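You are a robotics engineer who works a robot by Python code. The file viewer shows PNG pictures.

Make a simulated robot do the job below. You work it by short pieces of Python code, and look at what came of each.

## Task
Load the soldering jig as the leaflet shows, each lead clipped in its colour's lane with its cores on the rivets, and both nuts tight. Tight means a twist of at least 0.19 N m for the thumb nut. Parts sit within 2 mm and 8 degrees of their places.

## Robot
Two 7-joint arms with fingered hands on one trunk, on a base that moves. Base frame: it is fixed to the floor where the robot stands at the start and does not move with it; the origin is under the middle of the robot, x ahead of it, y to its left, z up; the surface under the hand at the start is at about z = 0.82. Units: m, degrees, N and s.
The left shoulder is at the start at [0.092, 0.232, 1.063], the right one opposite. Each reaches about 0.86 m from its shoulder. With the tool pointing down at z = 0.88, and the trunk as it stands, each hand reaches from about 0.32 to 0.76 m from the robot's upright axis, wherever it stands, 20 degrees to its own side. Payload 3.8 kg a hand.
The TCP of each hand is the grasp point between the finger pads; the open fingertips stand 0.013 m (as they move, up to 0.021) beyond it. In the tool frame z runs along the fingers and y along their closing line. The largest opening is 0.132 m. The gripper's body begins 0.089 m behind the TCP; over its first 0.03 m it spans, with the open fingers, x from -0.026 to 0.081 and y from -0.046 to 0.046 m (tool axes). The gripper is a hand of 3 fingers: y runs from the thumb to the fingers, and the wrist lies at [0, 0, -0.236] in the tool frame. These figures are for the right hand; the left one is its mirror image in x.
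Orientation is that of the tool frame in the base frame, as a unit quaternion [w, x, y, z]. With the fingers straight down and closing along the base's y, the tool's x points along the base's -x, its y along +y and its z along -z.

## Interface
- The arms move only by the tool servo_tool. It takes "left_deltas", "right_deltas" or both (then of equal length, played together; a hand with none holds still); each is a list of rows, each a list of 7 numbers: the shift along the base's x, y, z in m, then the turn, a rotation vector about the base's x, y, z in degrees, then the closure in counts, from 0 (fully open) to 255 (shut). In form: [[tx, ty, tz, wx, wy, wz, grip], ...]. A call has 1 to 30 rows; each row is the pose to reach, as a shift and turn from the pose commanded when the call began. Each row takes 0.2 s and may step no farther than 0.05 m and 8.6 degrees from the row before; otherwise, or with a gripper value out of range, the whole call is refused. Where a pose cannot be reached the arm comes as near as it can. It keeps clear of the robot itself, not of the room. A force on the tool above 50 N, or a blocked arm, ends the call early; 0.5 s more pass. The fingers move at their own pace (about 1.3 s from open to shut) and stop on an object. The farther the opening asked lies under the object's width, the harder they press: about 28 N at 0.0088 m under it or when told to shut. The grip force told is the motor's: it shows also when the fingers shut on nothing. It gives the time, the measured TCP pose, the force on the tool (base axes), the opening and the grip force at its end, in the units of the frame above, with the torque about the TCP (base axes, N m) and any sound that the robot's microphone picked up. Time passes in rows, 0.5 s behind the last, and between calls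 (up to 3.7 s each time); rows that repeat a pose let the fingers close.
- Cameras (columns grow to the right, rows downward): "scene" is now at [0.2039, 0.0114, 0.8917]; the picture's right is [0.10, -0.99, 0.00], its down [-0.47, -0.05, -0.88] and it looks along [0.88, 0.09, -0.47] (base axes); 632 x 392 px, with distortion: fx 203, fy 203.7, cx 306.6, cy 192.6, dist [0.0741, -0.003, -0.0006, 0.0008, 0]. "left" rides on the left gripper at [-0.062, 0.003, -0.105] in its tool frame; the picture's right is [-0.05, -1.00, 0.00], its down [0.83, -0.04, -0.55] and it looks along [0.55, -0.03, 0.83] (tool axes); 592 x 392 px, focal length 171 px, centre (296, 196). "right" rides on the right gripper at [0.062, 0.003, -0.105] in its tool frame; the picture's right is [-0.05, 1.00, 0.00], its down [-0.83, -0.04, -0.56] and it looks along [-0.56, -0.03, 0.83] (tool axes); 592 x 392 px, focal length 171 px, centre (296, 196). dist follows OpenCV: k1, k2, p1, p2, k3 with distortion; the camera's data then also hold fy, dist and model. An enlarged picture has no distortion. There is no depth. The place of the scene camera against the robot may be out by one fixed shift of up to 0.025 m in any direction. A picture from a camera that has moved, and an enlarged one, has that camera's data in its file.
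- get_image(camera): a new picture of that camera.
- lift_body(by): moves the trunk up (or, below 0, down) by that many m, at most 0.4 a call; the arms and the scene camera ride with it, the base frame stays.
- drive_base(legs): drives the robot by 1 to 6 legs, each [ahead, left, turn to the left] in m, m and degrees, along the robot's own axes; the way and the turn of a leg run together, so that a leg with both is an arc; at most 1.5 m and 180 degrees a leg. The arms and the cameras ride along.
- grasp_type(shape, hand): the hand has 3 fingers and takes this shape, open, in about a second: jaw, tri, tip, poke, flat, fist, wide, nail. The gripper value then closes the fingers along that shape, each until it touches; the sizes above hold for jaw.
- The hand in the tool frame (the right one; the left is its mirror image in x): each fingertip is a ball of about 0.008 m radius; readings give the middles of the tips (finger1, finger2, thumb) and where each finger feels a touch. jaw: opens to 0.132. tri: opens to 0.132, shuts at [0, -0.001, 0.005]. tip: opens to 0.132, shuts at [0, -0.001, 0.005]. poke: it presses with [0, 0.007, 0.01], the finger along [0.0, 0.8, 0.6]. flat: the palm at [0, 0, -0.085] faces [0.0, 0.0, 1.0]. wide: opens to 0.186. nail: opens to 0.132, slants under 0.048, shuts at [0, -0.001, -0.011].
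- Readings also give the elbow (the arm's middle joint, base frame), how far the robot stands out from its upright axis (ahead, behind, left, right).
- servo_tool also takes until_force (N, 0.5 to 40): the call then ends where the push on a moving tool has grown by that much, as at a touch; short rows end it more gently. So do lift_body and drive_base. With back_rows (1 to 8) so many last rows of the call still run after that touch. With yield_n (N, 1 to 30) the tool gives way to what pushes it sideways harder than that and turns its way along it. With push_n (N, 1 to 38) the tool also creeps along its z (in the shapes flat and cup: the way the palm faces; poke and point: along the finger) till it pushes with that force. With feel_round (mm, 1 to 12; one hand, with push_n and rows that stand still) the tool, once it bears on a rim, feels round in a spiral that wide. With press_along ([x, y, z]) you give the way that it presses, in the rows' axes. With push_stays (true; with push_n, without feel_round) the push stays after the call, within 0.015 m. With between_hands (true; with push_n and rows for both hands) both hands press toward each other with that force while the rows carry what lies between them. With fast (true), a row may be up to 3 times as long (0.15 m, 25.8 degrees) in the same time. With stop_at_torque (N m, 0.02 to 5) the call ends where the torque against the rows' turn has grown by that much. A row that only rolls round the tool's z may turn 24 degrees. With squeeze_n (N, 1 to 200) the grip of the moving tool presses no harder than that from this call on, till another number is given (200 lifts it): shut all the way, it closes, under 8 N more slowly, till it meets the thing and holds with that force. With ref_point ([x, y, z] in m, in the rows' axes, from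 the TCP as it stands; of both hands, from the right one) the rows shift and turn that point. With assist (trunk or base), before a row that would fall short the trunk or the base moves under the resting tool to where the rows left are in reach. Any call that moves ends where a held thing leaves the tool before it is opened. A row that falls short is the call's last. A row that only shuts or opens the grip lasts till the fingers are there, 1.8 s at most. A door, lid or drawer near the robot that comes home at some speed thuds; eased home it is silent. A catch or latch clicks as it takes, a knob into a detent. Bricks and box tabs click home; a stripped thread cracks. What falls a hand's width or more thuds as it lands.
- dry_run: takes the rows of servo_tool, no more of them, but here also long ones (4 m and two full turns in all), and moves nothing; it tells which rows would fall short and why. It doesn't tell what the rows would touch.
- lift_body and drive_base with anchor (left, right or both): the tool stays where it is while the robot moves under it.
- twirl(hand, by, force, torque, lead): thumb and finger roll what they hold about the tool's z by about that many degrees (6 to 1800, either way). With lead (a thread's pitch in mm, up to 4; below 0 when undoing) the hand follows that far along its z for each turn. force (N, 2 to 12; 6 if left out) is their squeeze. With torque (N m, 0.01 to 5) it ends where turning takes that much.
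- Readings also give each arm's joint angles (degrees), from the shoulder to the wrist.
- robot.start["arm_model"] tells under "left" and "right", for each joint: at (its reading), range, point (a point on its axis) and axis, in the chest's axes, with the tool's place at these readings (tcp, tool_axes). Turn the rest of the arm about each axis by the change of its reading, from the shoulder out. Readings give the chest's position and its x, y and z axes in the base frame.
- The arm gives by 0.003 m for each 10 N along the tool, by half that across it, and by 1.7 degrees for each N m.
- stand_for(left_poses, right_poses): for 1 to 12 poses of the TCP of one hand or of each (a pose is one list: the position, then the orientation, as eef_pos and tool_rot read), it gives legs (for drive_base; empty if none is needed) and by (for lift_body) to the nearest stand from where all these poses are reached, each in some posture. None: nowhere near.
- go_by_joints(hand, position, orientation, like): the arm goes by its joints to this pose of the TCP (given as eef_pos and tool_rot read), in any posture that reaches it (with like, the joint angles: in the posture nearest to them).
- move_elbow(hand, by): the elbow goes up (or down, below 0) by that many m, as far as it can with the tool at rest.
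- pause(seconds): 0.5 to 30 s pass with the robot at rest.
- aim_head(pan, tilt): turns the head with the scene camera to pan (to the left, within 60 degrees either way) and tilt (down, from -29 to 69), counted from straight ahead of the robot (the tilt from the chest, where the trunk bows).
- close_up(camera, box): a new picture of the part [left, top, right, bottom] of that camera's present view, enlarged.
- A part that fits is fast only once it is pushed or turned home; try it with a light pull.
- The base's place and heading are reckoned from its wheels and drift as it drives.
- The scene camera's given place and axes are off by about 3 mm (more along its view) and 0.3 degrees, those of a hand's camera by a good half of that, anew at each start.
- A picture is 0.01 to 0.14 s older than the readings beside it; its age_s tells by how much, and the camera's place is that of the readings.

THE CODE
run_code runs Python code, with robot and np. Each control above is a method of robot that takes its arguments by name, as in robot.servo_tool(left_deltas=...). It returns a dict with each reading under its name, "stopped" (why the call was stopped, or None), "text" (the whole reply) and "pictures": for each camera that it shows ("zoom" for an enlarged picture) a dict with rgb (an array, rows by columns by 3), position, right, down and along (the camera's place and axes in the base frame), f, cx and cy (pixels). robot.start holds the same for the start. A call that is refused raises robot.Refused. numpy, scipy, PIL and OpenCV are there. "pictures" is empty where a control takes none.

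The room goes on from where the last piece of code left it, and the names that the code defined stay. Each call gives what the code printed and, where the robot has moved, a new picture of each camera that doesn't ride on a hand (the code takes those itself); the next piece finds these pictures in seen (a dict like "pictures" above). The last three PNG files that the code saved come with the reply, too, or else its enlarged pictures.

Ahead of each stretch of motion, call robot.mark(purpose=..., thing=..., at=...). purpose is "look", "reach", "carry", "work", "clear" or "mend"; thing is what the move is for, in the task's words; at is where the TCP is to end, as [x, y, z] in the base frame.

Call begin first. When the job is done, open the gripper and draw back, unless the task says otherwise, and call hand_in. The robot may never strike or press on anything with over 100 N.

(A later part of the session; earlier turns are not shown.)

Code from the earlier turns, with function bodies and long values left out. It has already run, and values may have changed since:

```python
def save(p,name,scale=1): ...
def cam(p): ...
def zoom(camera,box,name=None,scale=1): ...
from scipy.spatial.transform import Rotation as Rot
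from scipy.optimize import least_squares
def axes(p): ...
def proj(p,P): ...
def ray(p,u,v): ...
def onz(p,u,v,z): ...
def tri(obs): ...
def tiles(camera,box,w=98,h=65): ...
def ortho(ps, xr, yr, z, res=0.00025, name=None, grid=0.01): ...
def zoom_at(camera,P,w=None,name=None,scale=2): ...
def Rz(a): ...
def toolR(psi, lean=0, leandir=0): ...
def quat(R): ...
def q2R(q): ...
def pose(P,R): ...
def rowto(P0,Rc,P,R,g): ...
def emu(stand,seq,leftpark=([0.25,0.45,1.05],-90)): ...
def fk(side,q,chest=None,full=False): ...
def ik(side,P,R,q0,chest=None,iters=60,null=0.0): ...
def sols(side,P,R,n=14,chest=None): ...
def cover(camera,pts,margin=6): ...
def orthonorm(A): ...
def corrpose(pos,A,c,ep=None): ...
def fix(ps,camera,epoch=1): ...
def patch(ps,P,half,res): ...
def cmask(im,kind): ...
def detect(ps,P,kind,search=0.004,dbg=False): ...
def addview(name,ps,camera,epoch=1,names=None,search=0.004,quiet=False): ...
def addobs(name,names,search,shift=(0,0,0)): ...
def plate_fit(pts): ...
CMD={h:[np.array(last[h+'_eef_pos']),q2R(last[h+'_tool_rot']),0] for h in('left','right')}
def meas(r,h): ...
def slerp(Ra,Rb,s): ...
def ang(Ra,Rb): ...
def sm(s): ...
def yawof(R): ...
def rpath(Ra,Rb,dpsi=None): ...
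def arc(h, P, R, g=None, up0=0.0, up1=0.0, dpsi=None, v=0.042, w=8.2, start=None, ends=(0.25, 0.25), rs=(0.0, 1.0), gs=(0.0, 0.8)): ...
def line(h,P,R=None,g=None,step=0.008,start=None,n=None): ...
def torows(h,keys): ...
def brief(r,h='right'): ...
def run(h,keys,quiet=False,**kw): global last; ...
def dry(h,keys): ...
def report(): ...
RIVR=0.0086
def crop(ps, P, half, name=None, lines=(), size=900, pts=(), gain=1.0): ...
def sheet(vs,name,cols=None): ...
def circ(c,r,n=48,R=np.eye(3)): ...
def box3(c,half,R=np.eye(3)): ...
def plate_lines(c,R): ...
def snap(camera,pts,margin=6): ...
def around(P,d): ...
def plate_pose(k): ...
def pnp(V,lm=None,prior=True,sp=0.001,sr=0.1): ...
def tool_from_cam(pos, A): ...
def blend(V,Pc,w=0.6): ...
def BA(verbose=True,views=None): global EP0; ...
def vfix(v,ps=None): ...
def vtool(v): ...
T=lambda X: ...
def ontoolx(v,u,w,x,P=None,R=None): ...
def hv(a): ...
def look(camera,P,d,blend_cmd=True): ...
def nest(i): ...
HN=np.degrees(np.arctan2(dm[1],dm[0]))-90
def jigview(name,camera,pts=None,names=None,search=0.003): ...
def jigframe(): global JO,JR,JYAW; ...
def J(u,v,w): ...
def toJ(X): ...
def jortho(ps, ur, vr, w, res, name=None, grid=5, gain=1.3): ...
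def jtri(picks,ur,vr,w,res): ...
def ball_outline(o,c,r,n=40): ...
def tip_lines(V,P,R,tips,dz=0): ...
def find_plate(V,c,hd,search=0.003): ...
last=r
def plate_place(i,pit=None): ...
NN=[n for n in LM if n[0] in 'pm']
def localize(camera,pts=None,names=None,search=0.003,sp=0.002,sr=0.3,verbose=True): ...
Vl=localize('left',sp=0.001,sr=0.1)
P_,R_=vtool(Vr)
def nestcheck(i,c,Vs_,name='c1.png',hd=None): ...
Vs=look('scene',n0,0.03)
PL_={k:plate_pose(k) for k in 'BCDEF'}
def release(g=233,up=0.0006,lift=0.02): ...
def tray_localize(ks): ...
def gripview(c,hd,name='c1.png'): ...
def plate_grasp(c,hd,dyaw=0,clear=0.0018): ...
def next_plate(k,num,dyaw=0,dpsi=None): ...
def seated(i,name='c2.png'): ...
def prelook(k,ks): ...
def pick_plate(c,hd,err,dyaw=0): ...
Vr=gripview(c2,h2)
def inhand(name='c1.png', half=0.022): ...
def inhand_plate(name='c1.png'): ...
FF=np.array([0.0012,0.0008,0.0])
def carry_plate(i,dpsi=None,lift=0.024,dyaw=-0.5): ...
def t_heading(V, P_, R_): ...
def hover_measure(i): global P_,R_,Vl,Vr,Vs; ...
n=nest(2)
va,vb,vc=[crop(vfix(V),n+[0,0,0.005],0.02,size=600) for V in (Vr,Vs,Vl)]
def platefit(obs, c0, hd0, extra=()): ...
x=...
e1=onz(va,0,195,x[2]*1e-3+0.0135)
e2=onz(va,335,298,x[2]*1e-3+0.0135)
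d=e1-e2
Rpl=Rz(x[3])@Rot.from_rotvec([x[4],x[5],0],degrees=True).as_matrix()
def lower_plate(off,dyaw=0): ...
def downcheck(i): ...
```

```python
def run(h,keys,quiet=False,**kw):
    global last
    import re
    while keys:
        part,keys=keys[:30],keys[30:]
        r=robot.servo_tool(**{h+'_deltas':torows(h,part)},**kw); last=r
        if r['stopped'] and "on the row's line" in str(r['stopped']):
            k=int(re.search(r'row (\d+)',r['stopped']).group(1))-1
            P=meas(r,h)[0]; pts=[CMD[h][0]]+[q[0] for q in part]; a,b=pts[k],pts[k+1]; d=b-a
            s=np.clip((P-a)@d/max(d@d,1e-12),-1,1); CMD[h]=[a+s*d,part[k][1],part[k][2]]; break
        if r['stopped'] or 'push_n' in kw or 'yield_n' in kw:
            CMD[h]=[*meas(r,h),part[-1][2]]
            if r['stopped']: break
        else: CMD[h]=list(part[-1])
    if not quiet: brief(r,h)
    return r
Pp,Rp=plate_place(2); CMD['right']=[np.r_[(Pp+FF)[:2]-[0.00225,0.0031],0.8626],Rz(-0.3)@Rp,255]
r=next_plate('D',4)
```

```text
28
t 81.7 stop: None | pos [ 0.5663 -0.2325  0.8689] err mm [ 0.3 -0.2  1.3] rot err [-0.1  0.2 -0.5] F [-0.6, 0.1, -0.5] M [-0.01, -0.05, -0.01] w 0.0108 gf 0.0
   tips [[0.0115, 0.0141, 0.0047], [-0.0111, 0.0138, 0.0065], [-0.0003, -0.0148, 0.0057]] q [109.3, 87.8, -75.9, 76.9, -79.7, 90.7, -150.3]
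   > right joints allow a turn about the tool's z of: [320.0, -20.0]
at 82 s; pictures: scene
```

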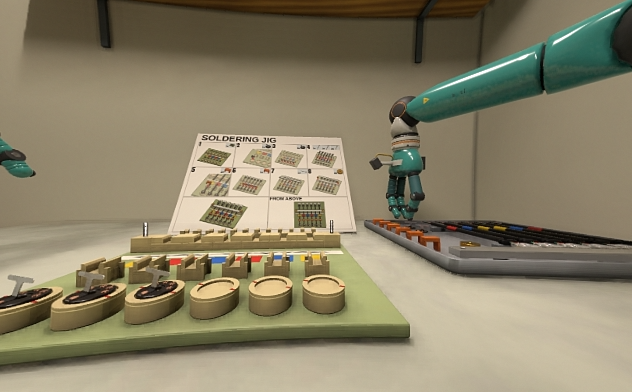

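```python
seated(2); c2,h2,err=prelook('D','DEF')
```

```text
right 8 of 8 med 0.04 [-0.4  -0.02 -1.01] [-0.   -0.01  0.01]
tool-cmd [-0.03 -0.08  1.28]
yaw err -0.63
rivets [0, 1, 2, 3] res 0.02 shift [-0.02 -0.06  0.19]
at 82 s; pictures: c2.png, c1.png
```

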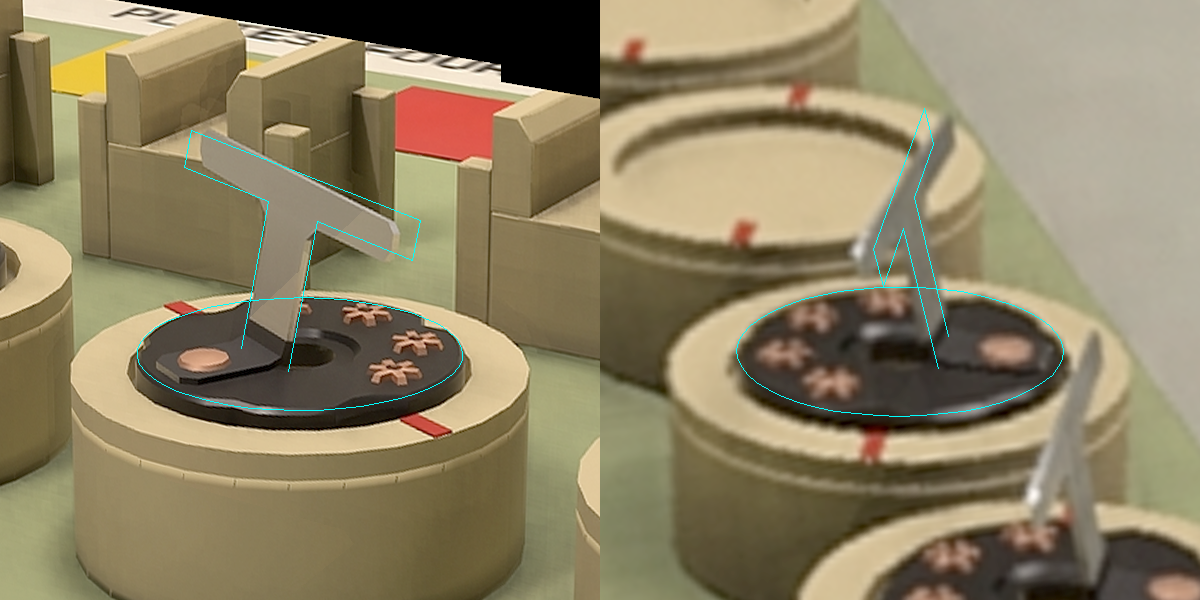

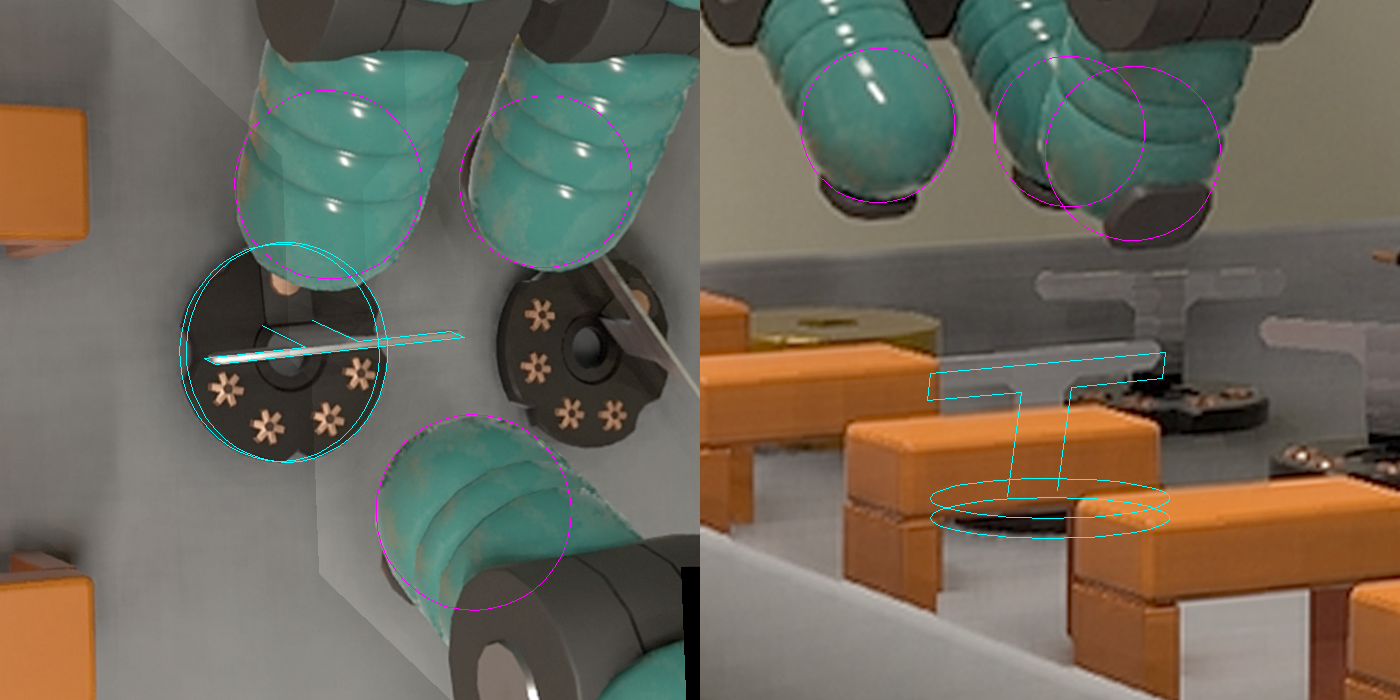

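```python
def pick_plate(c,hd,err,dyaw=0):
    Pg,Rg=plate_grasp(c,hd,dyaw); Pg=Pg-err-Rg[:,0]*0.0003
    keys=line('right',Pg+[0,0,0.014],Rg,n=1); keys+=line('right',Pg,Rg,start=keys[-1],n=3)
    keys+=[(Pg,Rg,255)]*4
    r=run('right',keys,squeeze_n=3)
    return Pg,Rg,r
Pg,Rg,r=pick_plate(c2,h2,err,0.5)
inhand_plate()
```

```text
t 84.3 stop: None | pos [ 0.5673 -0.2321  0.8433] err mm [1.2 0.5 1. ] rot err [-0.   0.2 -0.3] F [-0.1, -0.6, -0.6] M [0.03, 0.02, -0.03] w 0.0 gf 2.6
   tips [[0.0121, 0.0082, 0.0055], [-0.0123, 0.008, 0.0056], [-0.0003, -0.0076, 0.0038]] q [106.4, 87.6, -76.3, 77.7, -80.0, 87.4, -151.0]
   > left_mean force: [0.13, -0.08, 0.01]
   > right_mean force: [-0.2, 0.1, 0.01]
   > right_touch: [[0.0113, 0.0025, 0.0038], [-0.0117, 0.0018, 0.0028], [-0.0002, -0.0007, 0.0037]]
   > right joints allow a turn about the tool's z of: [320.0, -20.0]
at 84 s; pictures: scene, c1.png
```

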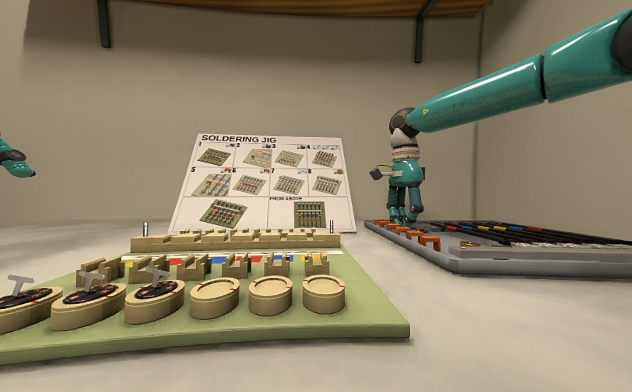

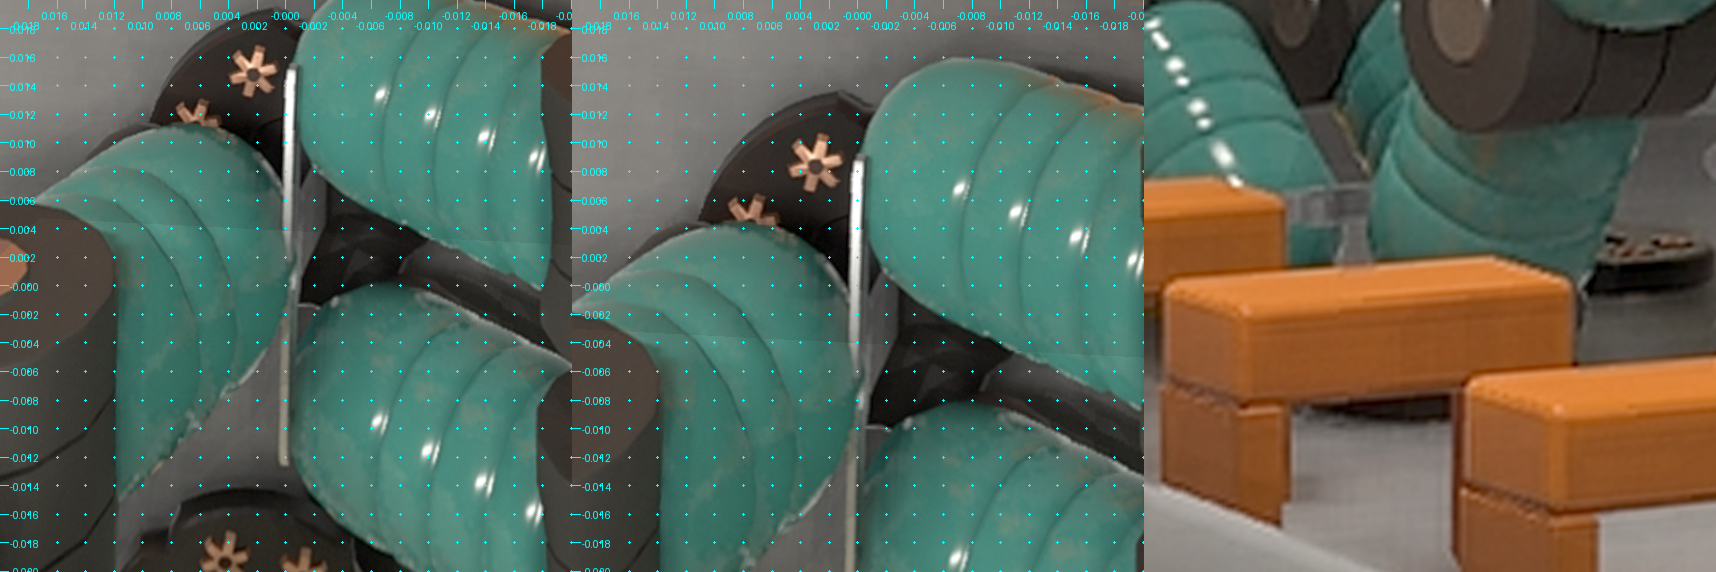

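```python
PIT=np.array([-0.0003,-0.0004,0.0152]); FF=np.array([0.0006,0.0006,0.0])
r=carry_plate(3,dyaw=1.2)
```

```text
30
t 90.8 stop: None | pos [0.2402 0.0807 0.8672] err mm [-0.5 -0.5 -0.4] rot err [ 0.1 -0.2 -0. ] F [0.3, 0.1, -0.4] M [0.02, 0.0, 0.0] w 0.0 gf 3.0
   tips [[0.0115, 0.0075, 0.0065], [-0.0123, 0.008, 0.0056], [-0.0003, -0.0076, 0.0038]] q [134.8, 54.7, -87.2, 126.3, -74.6, 77.5, 137.5]
   > right_touch: [[0.0108, 0.0028, 0.0054], [-0.0112, 0.0015, 0.0024], [0.0004, -0.0007, 0.0039]]
   > right joints allow a turn about the tool's z of: [50.0, -310.0]
at 91 s; pictures: scene
```

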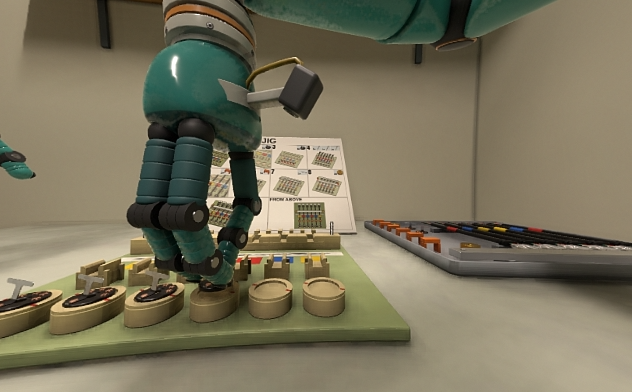

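```python
def hover_measure(i):
    global Vr,Vs,Vl,P_,R_
    n=nest(i); free=[m for m in NN if m[0]=='p' or int(m[1])!=i or m[2]=='b']
    Vr=localize('right',sp=0.0007,sr=0.06,names=free); Vs=localize('scene',sp=0.001,sr=0.1,names=[m for m in NN if m[0]=='m']); Vl=localize('left',sp=0.001,sr=0.1,verbose=False)
    P_,R_=vtool(Vr); hd=HN
    print('tool-cmd',np.round((P_-CMD['right'][0])*1e3,2),'hand heading off',round(yawof(R_)-90-HN,2))
    X=P_+R_@(PIT+[0.0080,-0.0032,-0.0004])
    X0=detect(vfix(Vr),X,'rivet',0.004)
    if X0 is None: print('no rivet'); nestcheck(i,P_+R_@PIT,(Vr,Vs,Vl)); return None
    b_=detect(vfix(Vs),X0,'rivet',0.003)
    if b_ is not None:
        fa,fb=vfix(Vr)[0],vfix(Vs)[0]; X1,e=tri([(fa,*proj(fa,X0)),(fb,*proj(fb,b_))]); print('two-view',np.round((X1-X0)*1e3,2),np.round(np.array(e)*1e3,2))
        if e[0]<0.0002: X0=X1
    c=X0-RIVR*hv(hd-68)-[0,0,0.0004]
    print('plate-nest',np.round((c-n)*1e3,2),'in tool',np.round((c-P_)@R_*1e3,2))
    sheet([crop(vfix(V),n+[0,0,0.005],0.02,lines=plate_lines(c,Rz(hd))+[(circ(n,0.0127),(255,255,0))],size=600,gain=1.6) for V in (Vr,Vs,Vl)],'c1.png'); return c-n
off=hover_measure(3)
def seated_yaw(i,Vs_):
    for V in Vs_:
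        print(i,V['cam'],end=' '); o=find_plate(V,nest(i)+[0,0,0.001],HN-2,0.003)
        if o: print('      -> off',np.round((o[0]-nest(i))[:2]*1e3,2),'yaw',round(o[1]-HN,1))
for i in range(3): seated_yaw(i,(Vr,Vs,Vl))
```

```text
right 13 of 13 med 0.08 [ 0.47 -0.45 -1.52] [-0.08 -0.05  0.  ]
scene 7 of 7 med 0.05 [-0.26  0.06  0.23] [-0.    0.05 -0.03]
tool-cmd [-1.07 -1.08  1.14] hand heading off 1.04
plate-nest [-0.86 -1.1   7.42] in tool [ 0.47 -0.22 15.22]
0 right rivets [0, 1, 2, 4] res 0.13 shift [0.62 0.47 1.82]
      -> off [0.62 0.47] yaw -0.2
0 scene rivets [0, 1, 3, 4] res 0.28 shift [1.13 0.41 1.17]
      -> off [1.13 0.41] yaw -0.8
0 left rivets [2, 3, 4] res 0.12 shift [0.81 0.78 1.  ]
      -> off [0.81 0.78] yaw -1.0
1 right rivets [0, 1, 2, 4] res 0.15 shift [-0.19  0.78 -1.12]
      -> off [-0.19  0.78] yaw -3.1
1 scene rivets [0, 1, 4] res 0.14 shift [-0.03  0.61  1.62]
      -> off [-0.03  0.61] yaw -0.4
1 left rivets [2, 3, 4] res 0.09 shift [-0.02  0.99 -0.64]
      -> off [-0.02  0.99] yaw -2.6
2 right rivets [1, 2, 3] res 0.09 shift [ 0.02  0.03 -3.94]
      -> off [0.02 0.03] yaw -5.9
2 scene rivets [0, 1, 4] res 0.15 shift [ 0.34 -0.   -2.95]
      -> off [ 0.34 -0.  ] yaw -5.0
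2 left rivets [3, 4] res 0.16 shift [-0.22  0.29 -6.12]
      -> off [-0.22  0.29] yaw -8.1
at 91 s; pictures: c1.png
```

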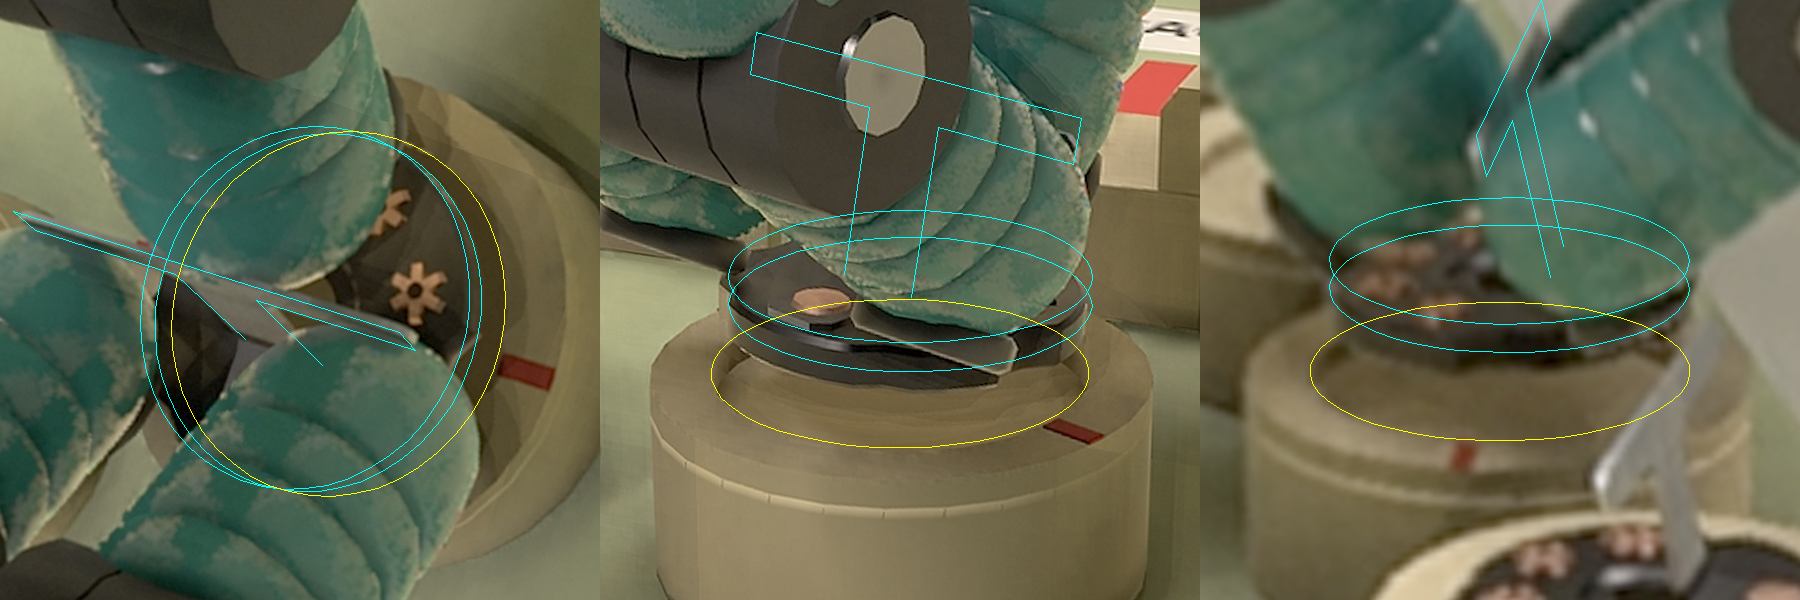

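```python
r=lower_plate(np.array([-0.65,-0.6,6.5])*1e-3,1.0)
```

```text
t 92.5 stop: stopped in row 5 (right hand): the force on the tool changed by as much as was asked; the commanded pose now lies on the row's line, as far along as the tool got | pos [0.2427 0.0821 0.8626] err mm [1.4 0.3 0. ] rot err [ 0.3 -0.4 -0.3] F [0.1, -0.2, 0.5] M [-0.06, -0.06, -0.02] w 0.0 gf 2.7
   tips [[0.0116, 0.0084, 0.0041], [-0.0123, 0.008, 0.0056], [-0.0003, -0.0076, 0.0038]] q [134.1, 54.4, -87.6, 126.2, -75.6, 77.2, 136.8]
   > right_touch: [[0.0121, 0.0018, 0.0028], [-0.0106, 0.0027, 0.0062], [0.001, -0.0032, 0.0051]]
   > right joints allow a turn about the tool's z of: [50.0, -310.0]
   > stopped in row 5 (right hand): the force on the tool changed by as much as was asked; the commanded pose now lies on the row's line, as far along as the tool got
at 93 s; pictures: scene
```

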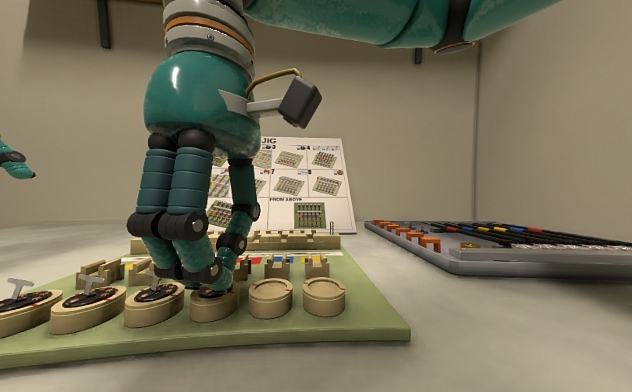

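```python
downcheck(3)
```

```text
at 93 s; pictures: c1.png
```

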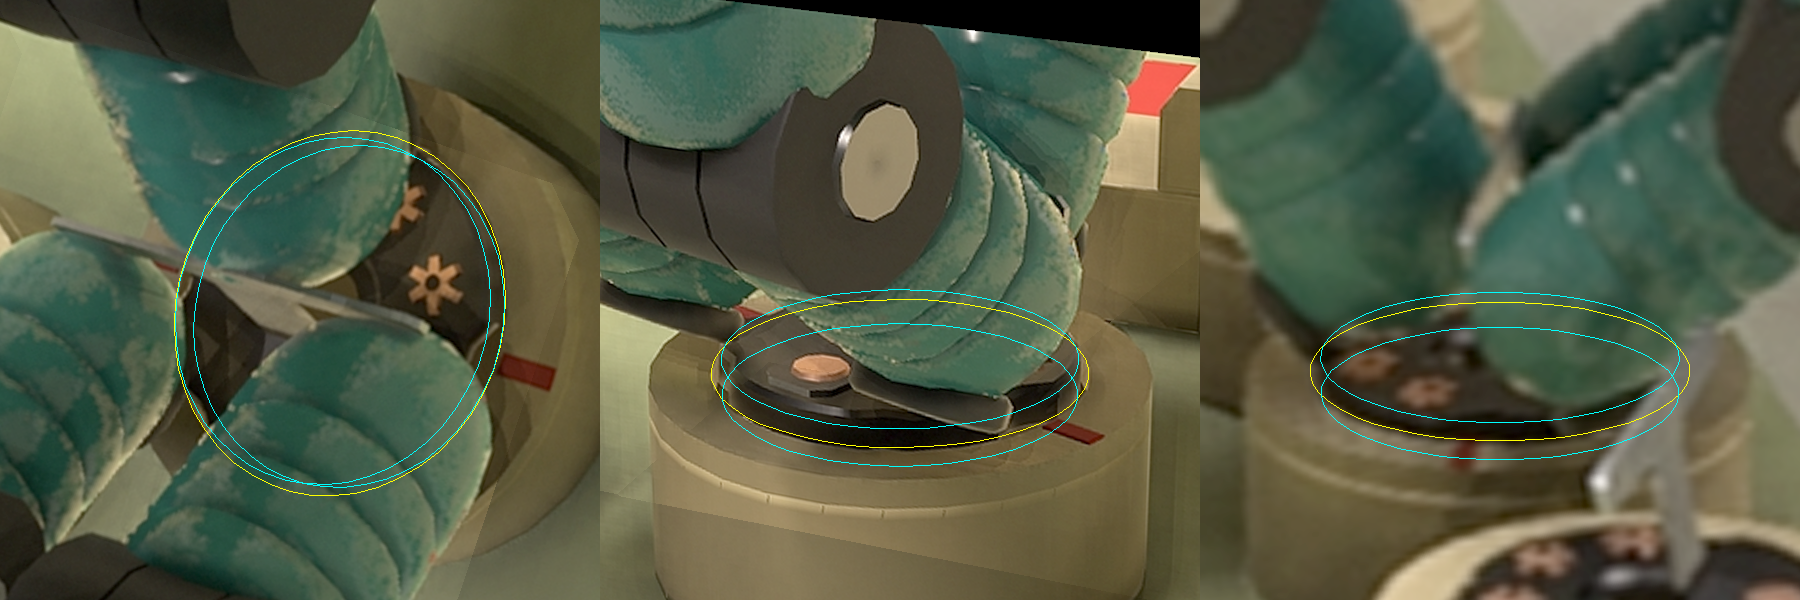

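```python
keys=release(up=0.0,lift=0.019)
robot.mark(purpose="clear", thing="plate 4", at=keys[-1][0].tolist())
r=run('right',keys,quiet=True)
c3=nest(2)+[0,0,0.001]; Pg,Rg=plate_grasp(c3,HN,1.0,clear=0.0014)
robot.mark(purpose="mend", thing="heading of plate 3", at=Pg.tolist())
r=run('right',arc('right',Pg+[0,0,0.018],Rg,up0=0.008,up1=0.008,v=0.02,ends=(0.5,0.4)))
```

```text
t 95.9 stop: None | pos [0.2391 0.1232 0.8812] err mm [-0.1  0.5  0. ] rot err [-0.  -0.2 -0.5] F [-0.1, 0.0, 0.2] M [0.01, 0.02, -0.01] w 0.011 gf 0.1
   tips [[0.0121, 0.0136, 0.0047], [-0.0121, 0.0134, 0.0056], [-0.0006, -0.0149, 0.0034]] q [136.0, 47.6, -85.9, 118.2, -72.7, 79.4, 137.4]
   > right joints allow a turn about the tool's z of: [50.0, -310.0]
at 96 s; pictures: scene
```

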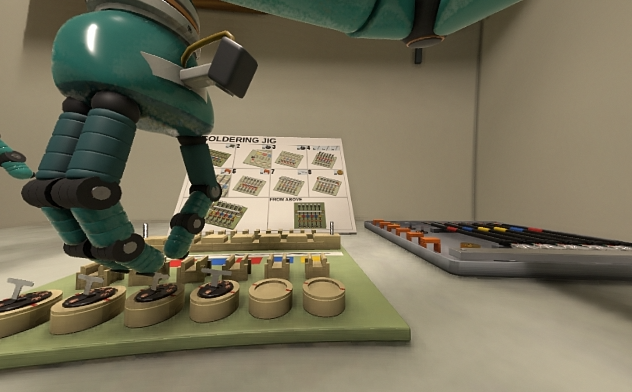

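```python
Vr=localize('right',sp=0.0007,sr=0.06); Vs=localize('scene',sp=0.001,sr=0.1,names=[m for m in NN if m[0]=='m']); Vl=localize('left',sp=0.001,sr=0.1,verbose=False)
P_,R_=vtool(Vr); err=P_-CMD['right'][0]; print(np.round(err*1e3,2),round(yawof(R_)-90-HN,2))
for i in (2,3): seated_yaw(i,(Vr,Vs))
sheet([crop(vfix(V),nest(i)+[0,0,0.005],0.022,lines=plate_lines(nest(i)+[0,0,0.001],Rz(HN))[::2],size=600,gain=1.4) for V,i in ((Vr,3),(Vs,3),(Vr,2))],'c1.png')
```

```text
right 13 of 13 med 0.07 [ 1.26 -0.82 -0.31] [-0.04 -0.01  0.04]
scene 7 of 7 med 0.05 [-0.13  0.09  0.27] [ 0.    0.05 -0.04]
[-1.35 -0.61 -0.38] 0.53
2 right rivets [0, 1, 2, 3] res 0.04 shift [ 0.03  0.02 -4.67]
      -> off [0.03 0.02] yaw -6.7
2 scene rivets [0, 1, 4] res 0.14 shift [ 0.39 -0.05 -2.44]
      -> off [ 0.39 -0.05] yaw -4.4
3 right rivets [1, 2, 3, 4] res 0.06 shift [0.72 0.23 2.83]
      -> off [0.72 0.23] yaw 0.8
3 scene rivets [0, 1, 4] res 0.14 shift [0.98 0.25 4.32]
      -> off [0.98 0.25] yaw 2.3
at 96 s; pictures: c1.png
```

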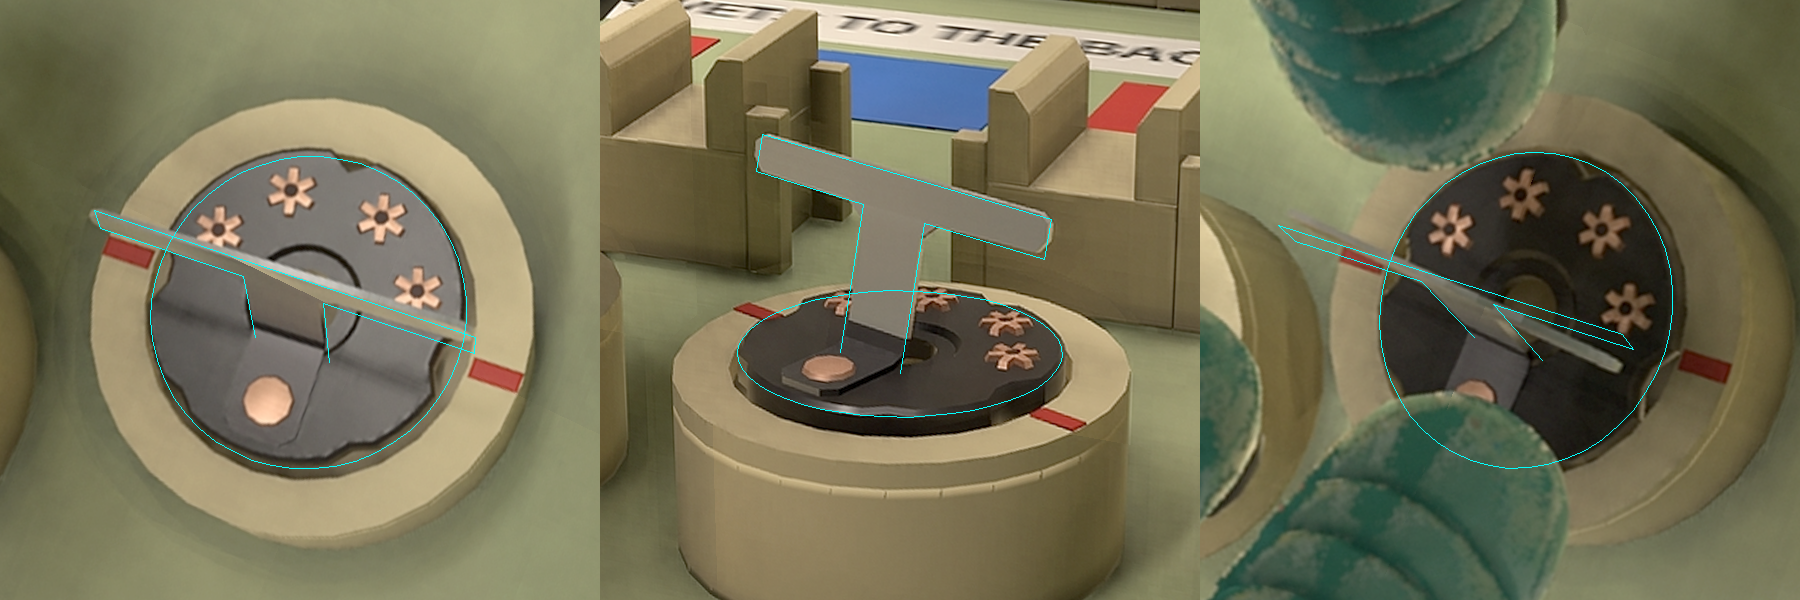

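```python
Pg2=Pg-err+[0,0,-0.0003]
keys=line('right',Pg2,Rg,n=3)+[(Pg2,Rg,255)]*4
r=run('right',keys,squeeze_n=2.5)
downcheck(2)
```

```text
t 97.9 stop: None | pos [0.2403 0.1227 0.8623] err mm [-0.2 -0.6 -1. ] rot err [ 0.  -0.3 -0.5] F [0.0, 0.1, -0.2] M [0.01, -0.04, 0.01] w 0.0001 gf 2.4
   tips [[0.0121, 0.0081, 0.0047], [-0.0126, 0.0089, 0.0045], [0.0005, -0.0096, 0.0039]] q [134.4, 47.1, -87.1, 118.7, -75.1, 78.0, 138.0]
   > left_mean force: [0.02, -0.05, 0.15]
   > right_mean force: [-0.11, 0.0, 0.22]
   > right_touch: [[0.0107, 0.0035, 0.0053], [-0.011, 0.0025, 0.0045], [0.0004, -0.0017, 0.0043]]
   > right joints allow a turn about the tool's z of: [50.0, -310.0]
at 98 s; pictures: scene, c1.png
```

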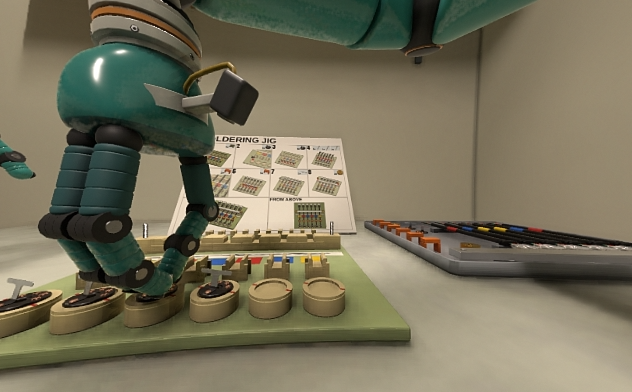

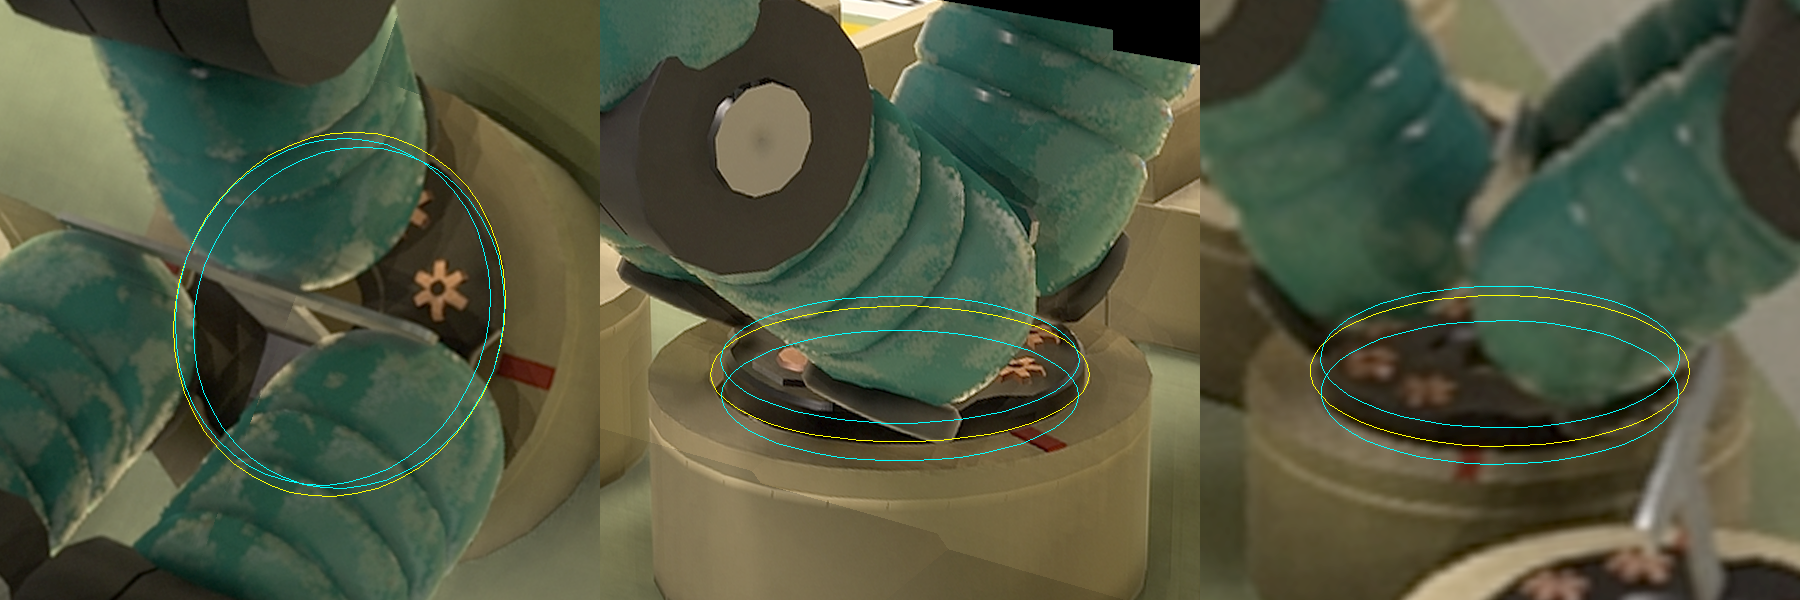

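```python
def next_plate(k,num,dyaw=0,dpsi=None,prev=None):
    Pg,Rg=plate_grasp(*PL_[k],dyaw)
    keys=release(up=0.0)
    robot.mark(purpose="clear", thing="plate %d"%(prev or num-1), at=keys[-1][0].tolist())
    r=run('right',keys,quiet=True)
    robot.mark(purpose="reach", thing="plate %d"%num, at=Pg.tolist())
    if dpsi is None: dpsi=yawof(Rg)%360-yawof(CMD['right'][1])
    keys=arc('right',Pg+[0,0,0.03],Rg,up0=0.07,up1=0.08,dpsi=dpsi,w=8.4,ends=(0.5,0.5)); keys+=line('right',Pg+[0,0,0.024],start=keys[-1],n=1); print(len(keys))
    return run('right',keys)
r=next_plate('E',5,0.5,prev=3)
```

```text
21
t 104.3 stop: None | pos [ 0.5657 -0.272   0.8665] err mm [-0.9  0.6 -1.1] rot err [-0.   0.4 -0.3] F [-0.4, -0.4, 1.0] M [0.0, -0.03, 0.04] w 0.0104 gf 0.0
   tips [[0.0118, 0.0146, 0.0064], [-0.0121, 0.0132, 0.0055], [0.0, -0.0146, 0.0041]] q [108.6, 91.4, -77.4, 75.1, -78.4, 89.7, -101.7]
   > right joints allow a turn about the tool's z of: [270.0, -70.0]
at 104 s; pictures: scene
```

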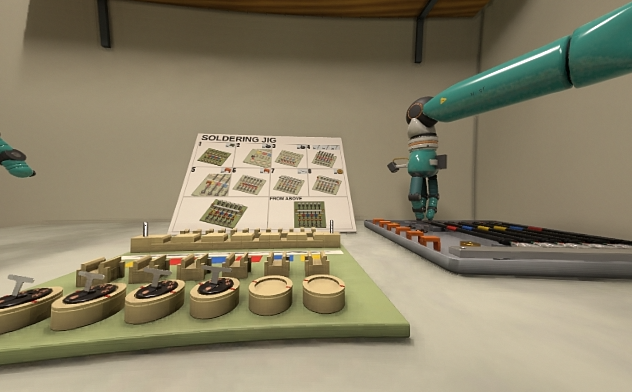

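```python
seated(2); c2,h2,err=prelook('E','EF')
```

```text
right 8 of 8 med 0.03 [-0.17 -0.19  0.43] [-0.    0.   -0.01]
tool-cmd [-0.31 -0.32 -0.51]
yaw err -0.35
rivets [0, 1, 2, 3] res 0.03 shift [-0.06 -0.02 -0.13]
at 104 s; pictures: c2.png, c1.png
```

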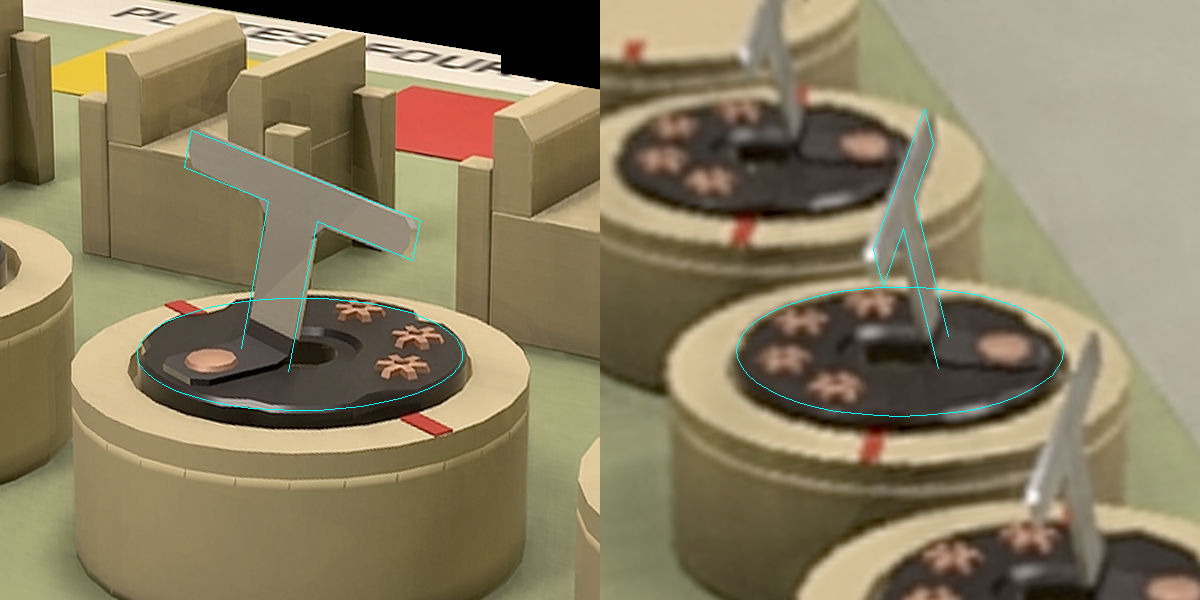

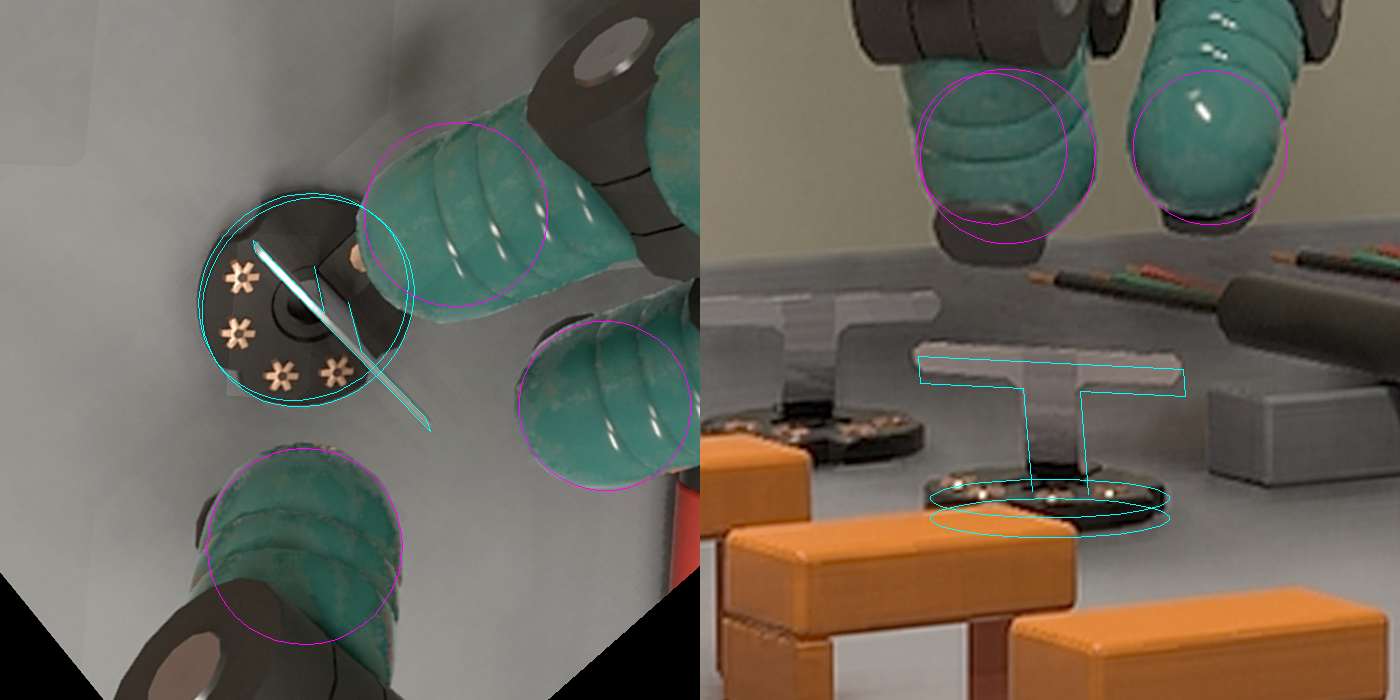

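```python
Pg,Rg,r=pick_plate(c2,h2,err+[0,0,0.0003],0.5)
inhand_plate()
```

```text
t 106.5 stop: None | pos [ 0.5649 -0.2719  0.8436] err mm [-1.8  0.6 -0.2] rot err [-0.   0.4 -0.3] F [-0.1, 0.6, 0.4] M [0.02, -0.02, 0.01] w 0.0002 gf 2.9
   tips [[0.0123, 0.0068, 0.0058], [-0.013, 0.0077, 0.006], [0.0002, -0.0074, 0.0046]] q [105.4, 90.8, -78.4, 75.7, -78.3, 85.8, -101.4]
   > left_mean force: [0.22, -0.19, -0.02]
   > right_mean force: [0.08, -0.04, 0.18]
   > right_touch: [[0.011, 0.0026, 0.0068], [-0.0122, 0.0012, 0.004], [0.0001, -0.0009, 0.0041]]
   > right joints allow a turn about the tool's z of: [270.0, -70.0]
at 106 s; pictures: scene, c1.png
```

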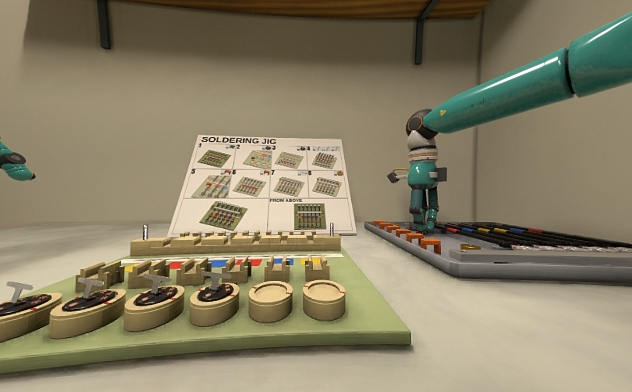

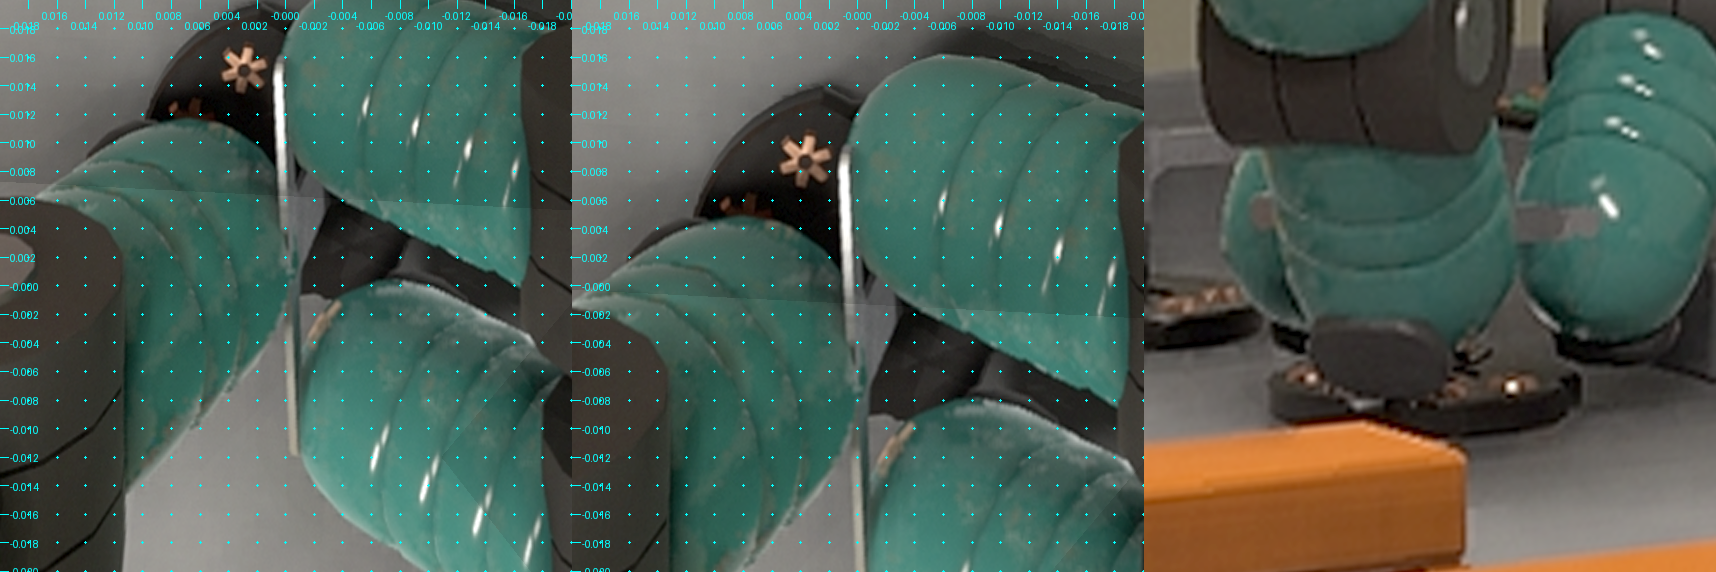

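```python
PIT=np.array([0.0004,-0.0004,0.0157]); FF=np.array([0.0010,0.0008,0.0])
r=carry_plate(4,dyaw=-1.2)
```

```text
24
t 111.6 stop: None | pos [0.2414 0.0408 0.8678] err mm [-1.   0.7 -0.3] rot err [ 0.2 -0.   0.1] F [0.2, 0.2, -0.1] M [0.02, 0.0, 0.02] w 0.0002 gf 3.3
   tips [[0.0123, 0.0068, 0.0058], [-0.013, 0.0077, 0.006], [0.0002, -0.0074, 0.0046]] q [131.2, 62.1, -84.0, 132.9, -75.6, 79.6, 139.3]
   > right_touch: [[0.0107, 0.0015, 0.0065], [-0.0122, 0.0023, 0.0041], [0.0003, -0.0002, 0.0046]]
   > right joints allow a turn about the tool's z of: [30.0, -310.0]
at 112 s; pictures: scene
```

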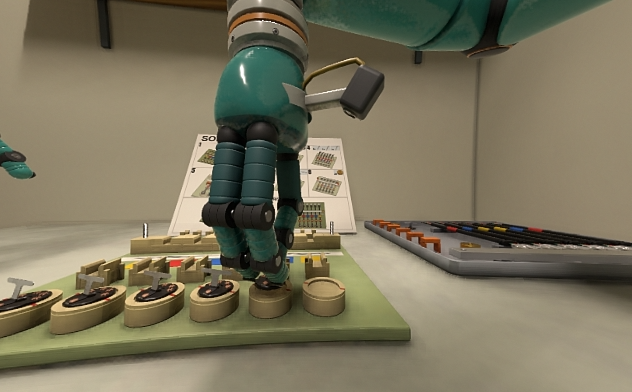

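```python
off=hover_measure(4)
for i in (2,3): seated_yaw(i,(Vr,))
```

```text
right 12 of 12 med 0.05 [ 0.62 -0.76 -0.44] [-0.06  0.05  0.03]
scene 6 of 6 med 0.05 [-0.22  0.06  0.14] [ 0.    0.04 -0.03]
tool-cmd [-1.38 -0.33  0.05] hand heading off -1.25
plate-nest [-0.29  0.35  6.32] in tool [ 0.54 -0.52 15.73]
2 right rivets [0, 1, 2, 4] res 0.13 shift [0.24 0.1  0.32]
      -> off [0.24 0.1 ] yaw -1.7
3 right rivets [1, 2, 3] res 0.04 shift [0.59 0.39 2.99]
      -> off [0.59 0.39] yaw 1.0
at 112 s; pictures: c1.png
```

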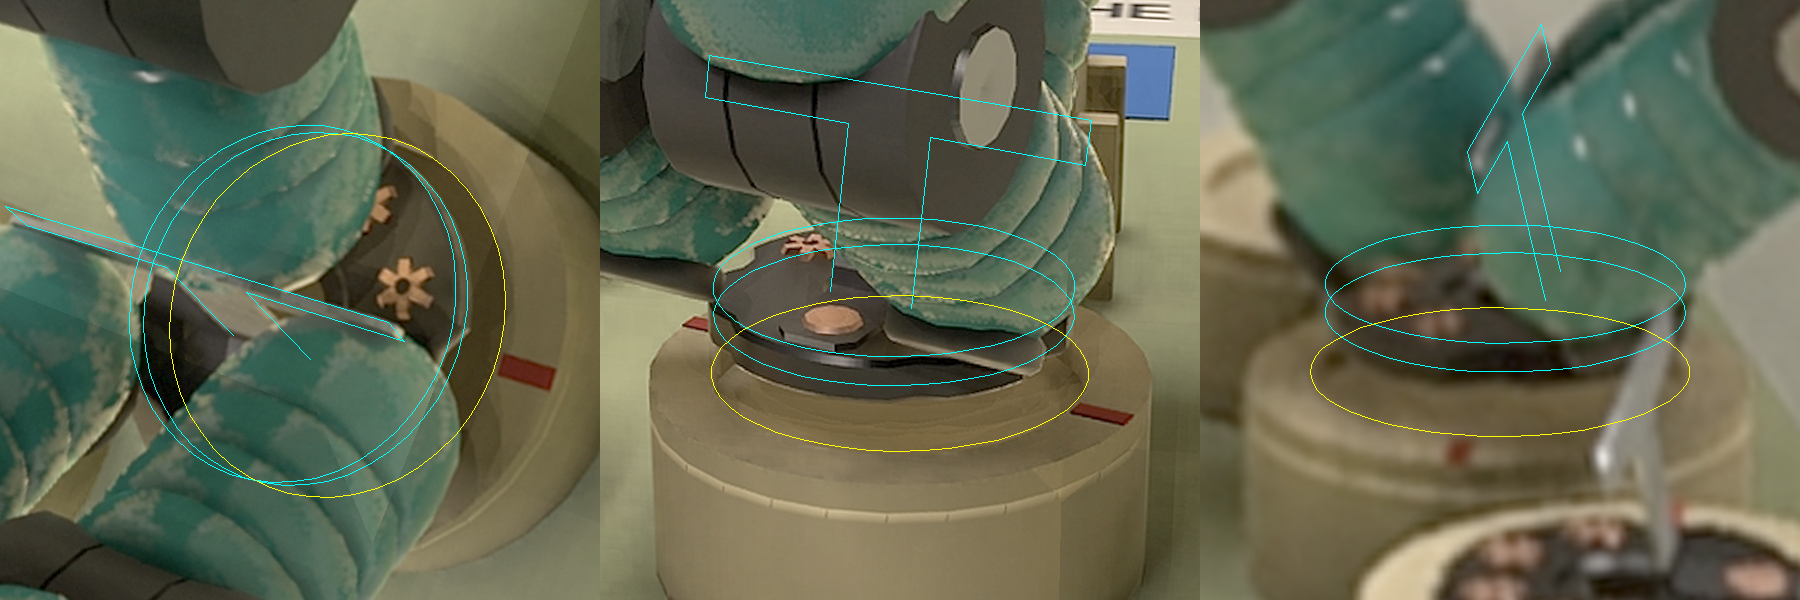

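```python
r=lower_plate(np.array([-0.2,0.45,6.2])*1e-3,0.3)
```

```text
t 113.3 stop: stopped in row 5 (right hand): the force on the tool changed by as much as was asked; the commanded pose now lies on the row's line, as far along as the tool got | pos [0.2438 0.0405 0.8625] err mm [1.2 0.8 0. ] rot err [ 0.3 -0.1 -0.2] F [0.3, -0.3, 0.9] M [0.0, -0.02, 0.01] w 0.0002 gf 2.4
   tips [[0.0123, 0.0068, 0.0058], [-0.0125, 0.0086, 0.0053], [-0.0003, -0.0077, 0.0038]] q [130.6, 62.0, -84.3, 133.0, -76.4, 79.4, 139.4]
   > right_touch: [[0.0113, 0.0028, 0.007], [-0.0124, 0.0023, 0.0026], [0.0, -0.003, 0.0065]]
   > right joints allow a turn about the tool's z of: [30.0, -310.0]
   > stopped in row 5 (right hand): the force on the tool changed by as much as was asked; the commanded pose now lies on the row's line, as far along as the tool got
at 113 s; pictures: scene
```

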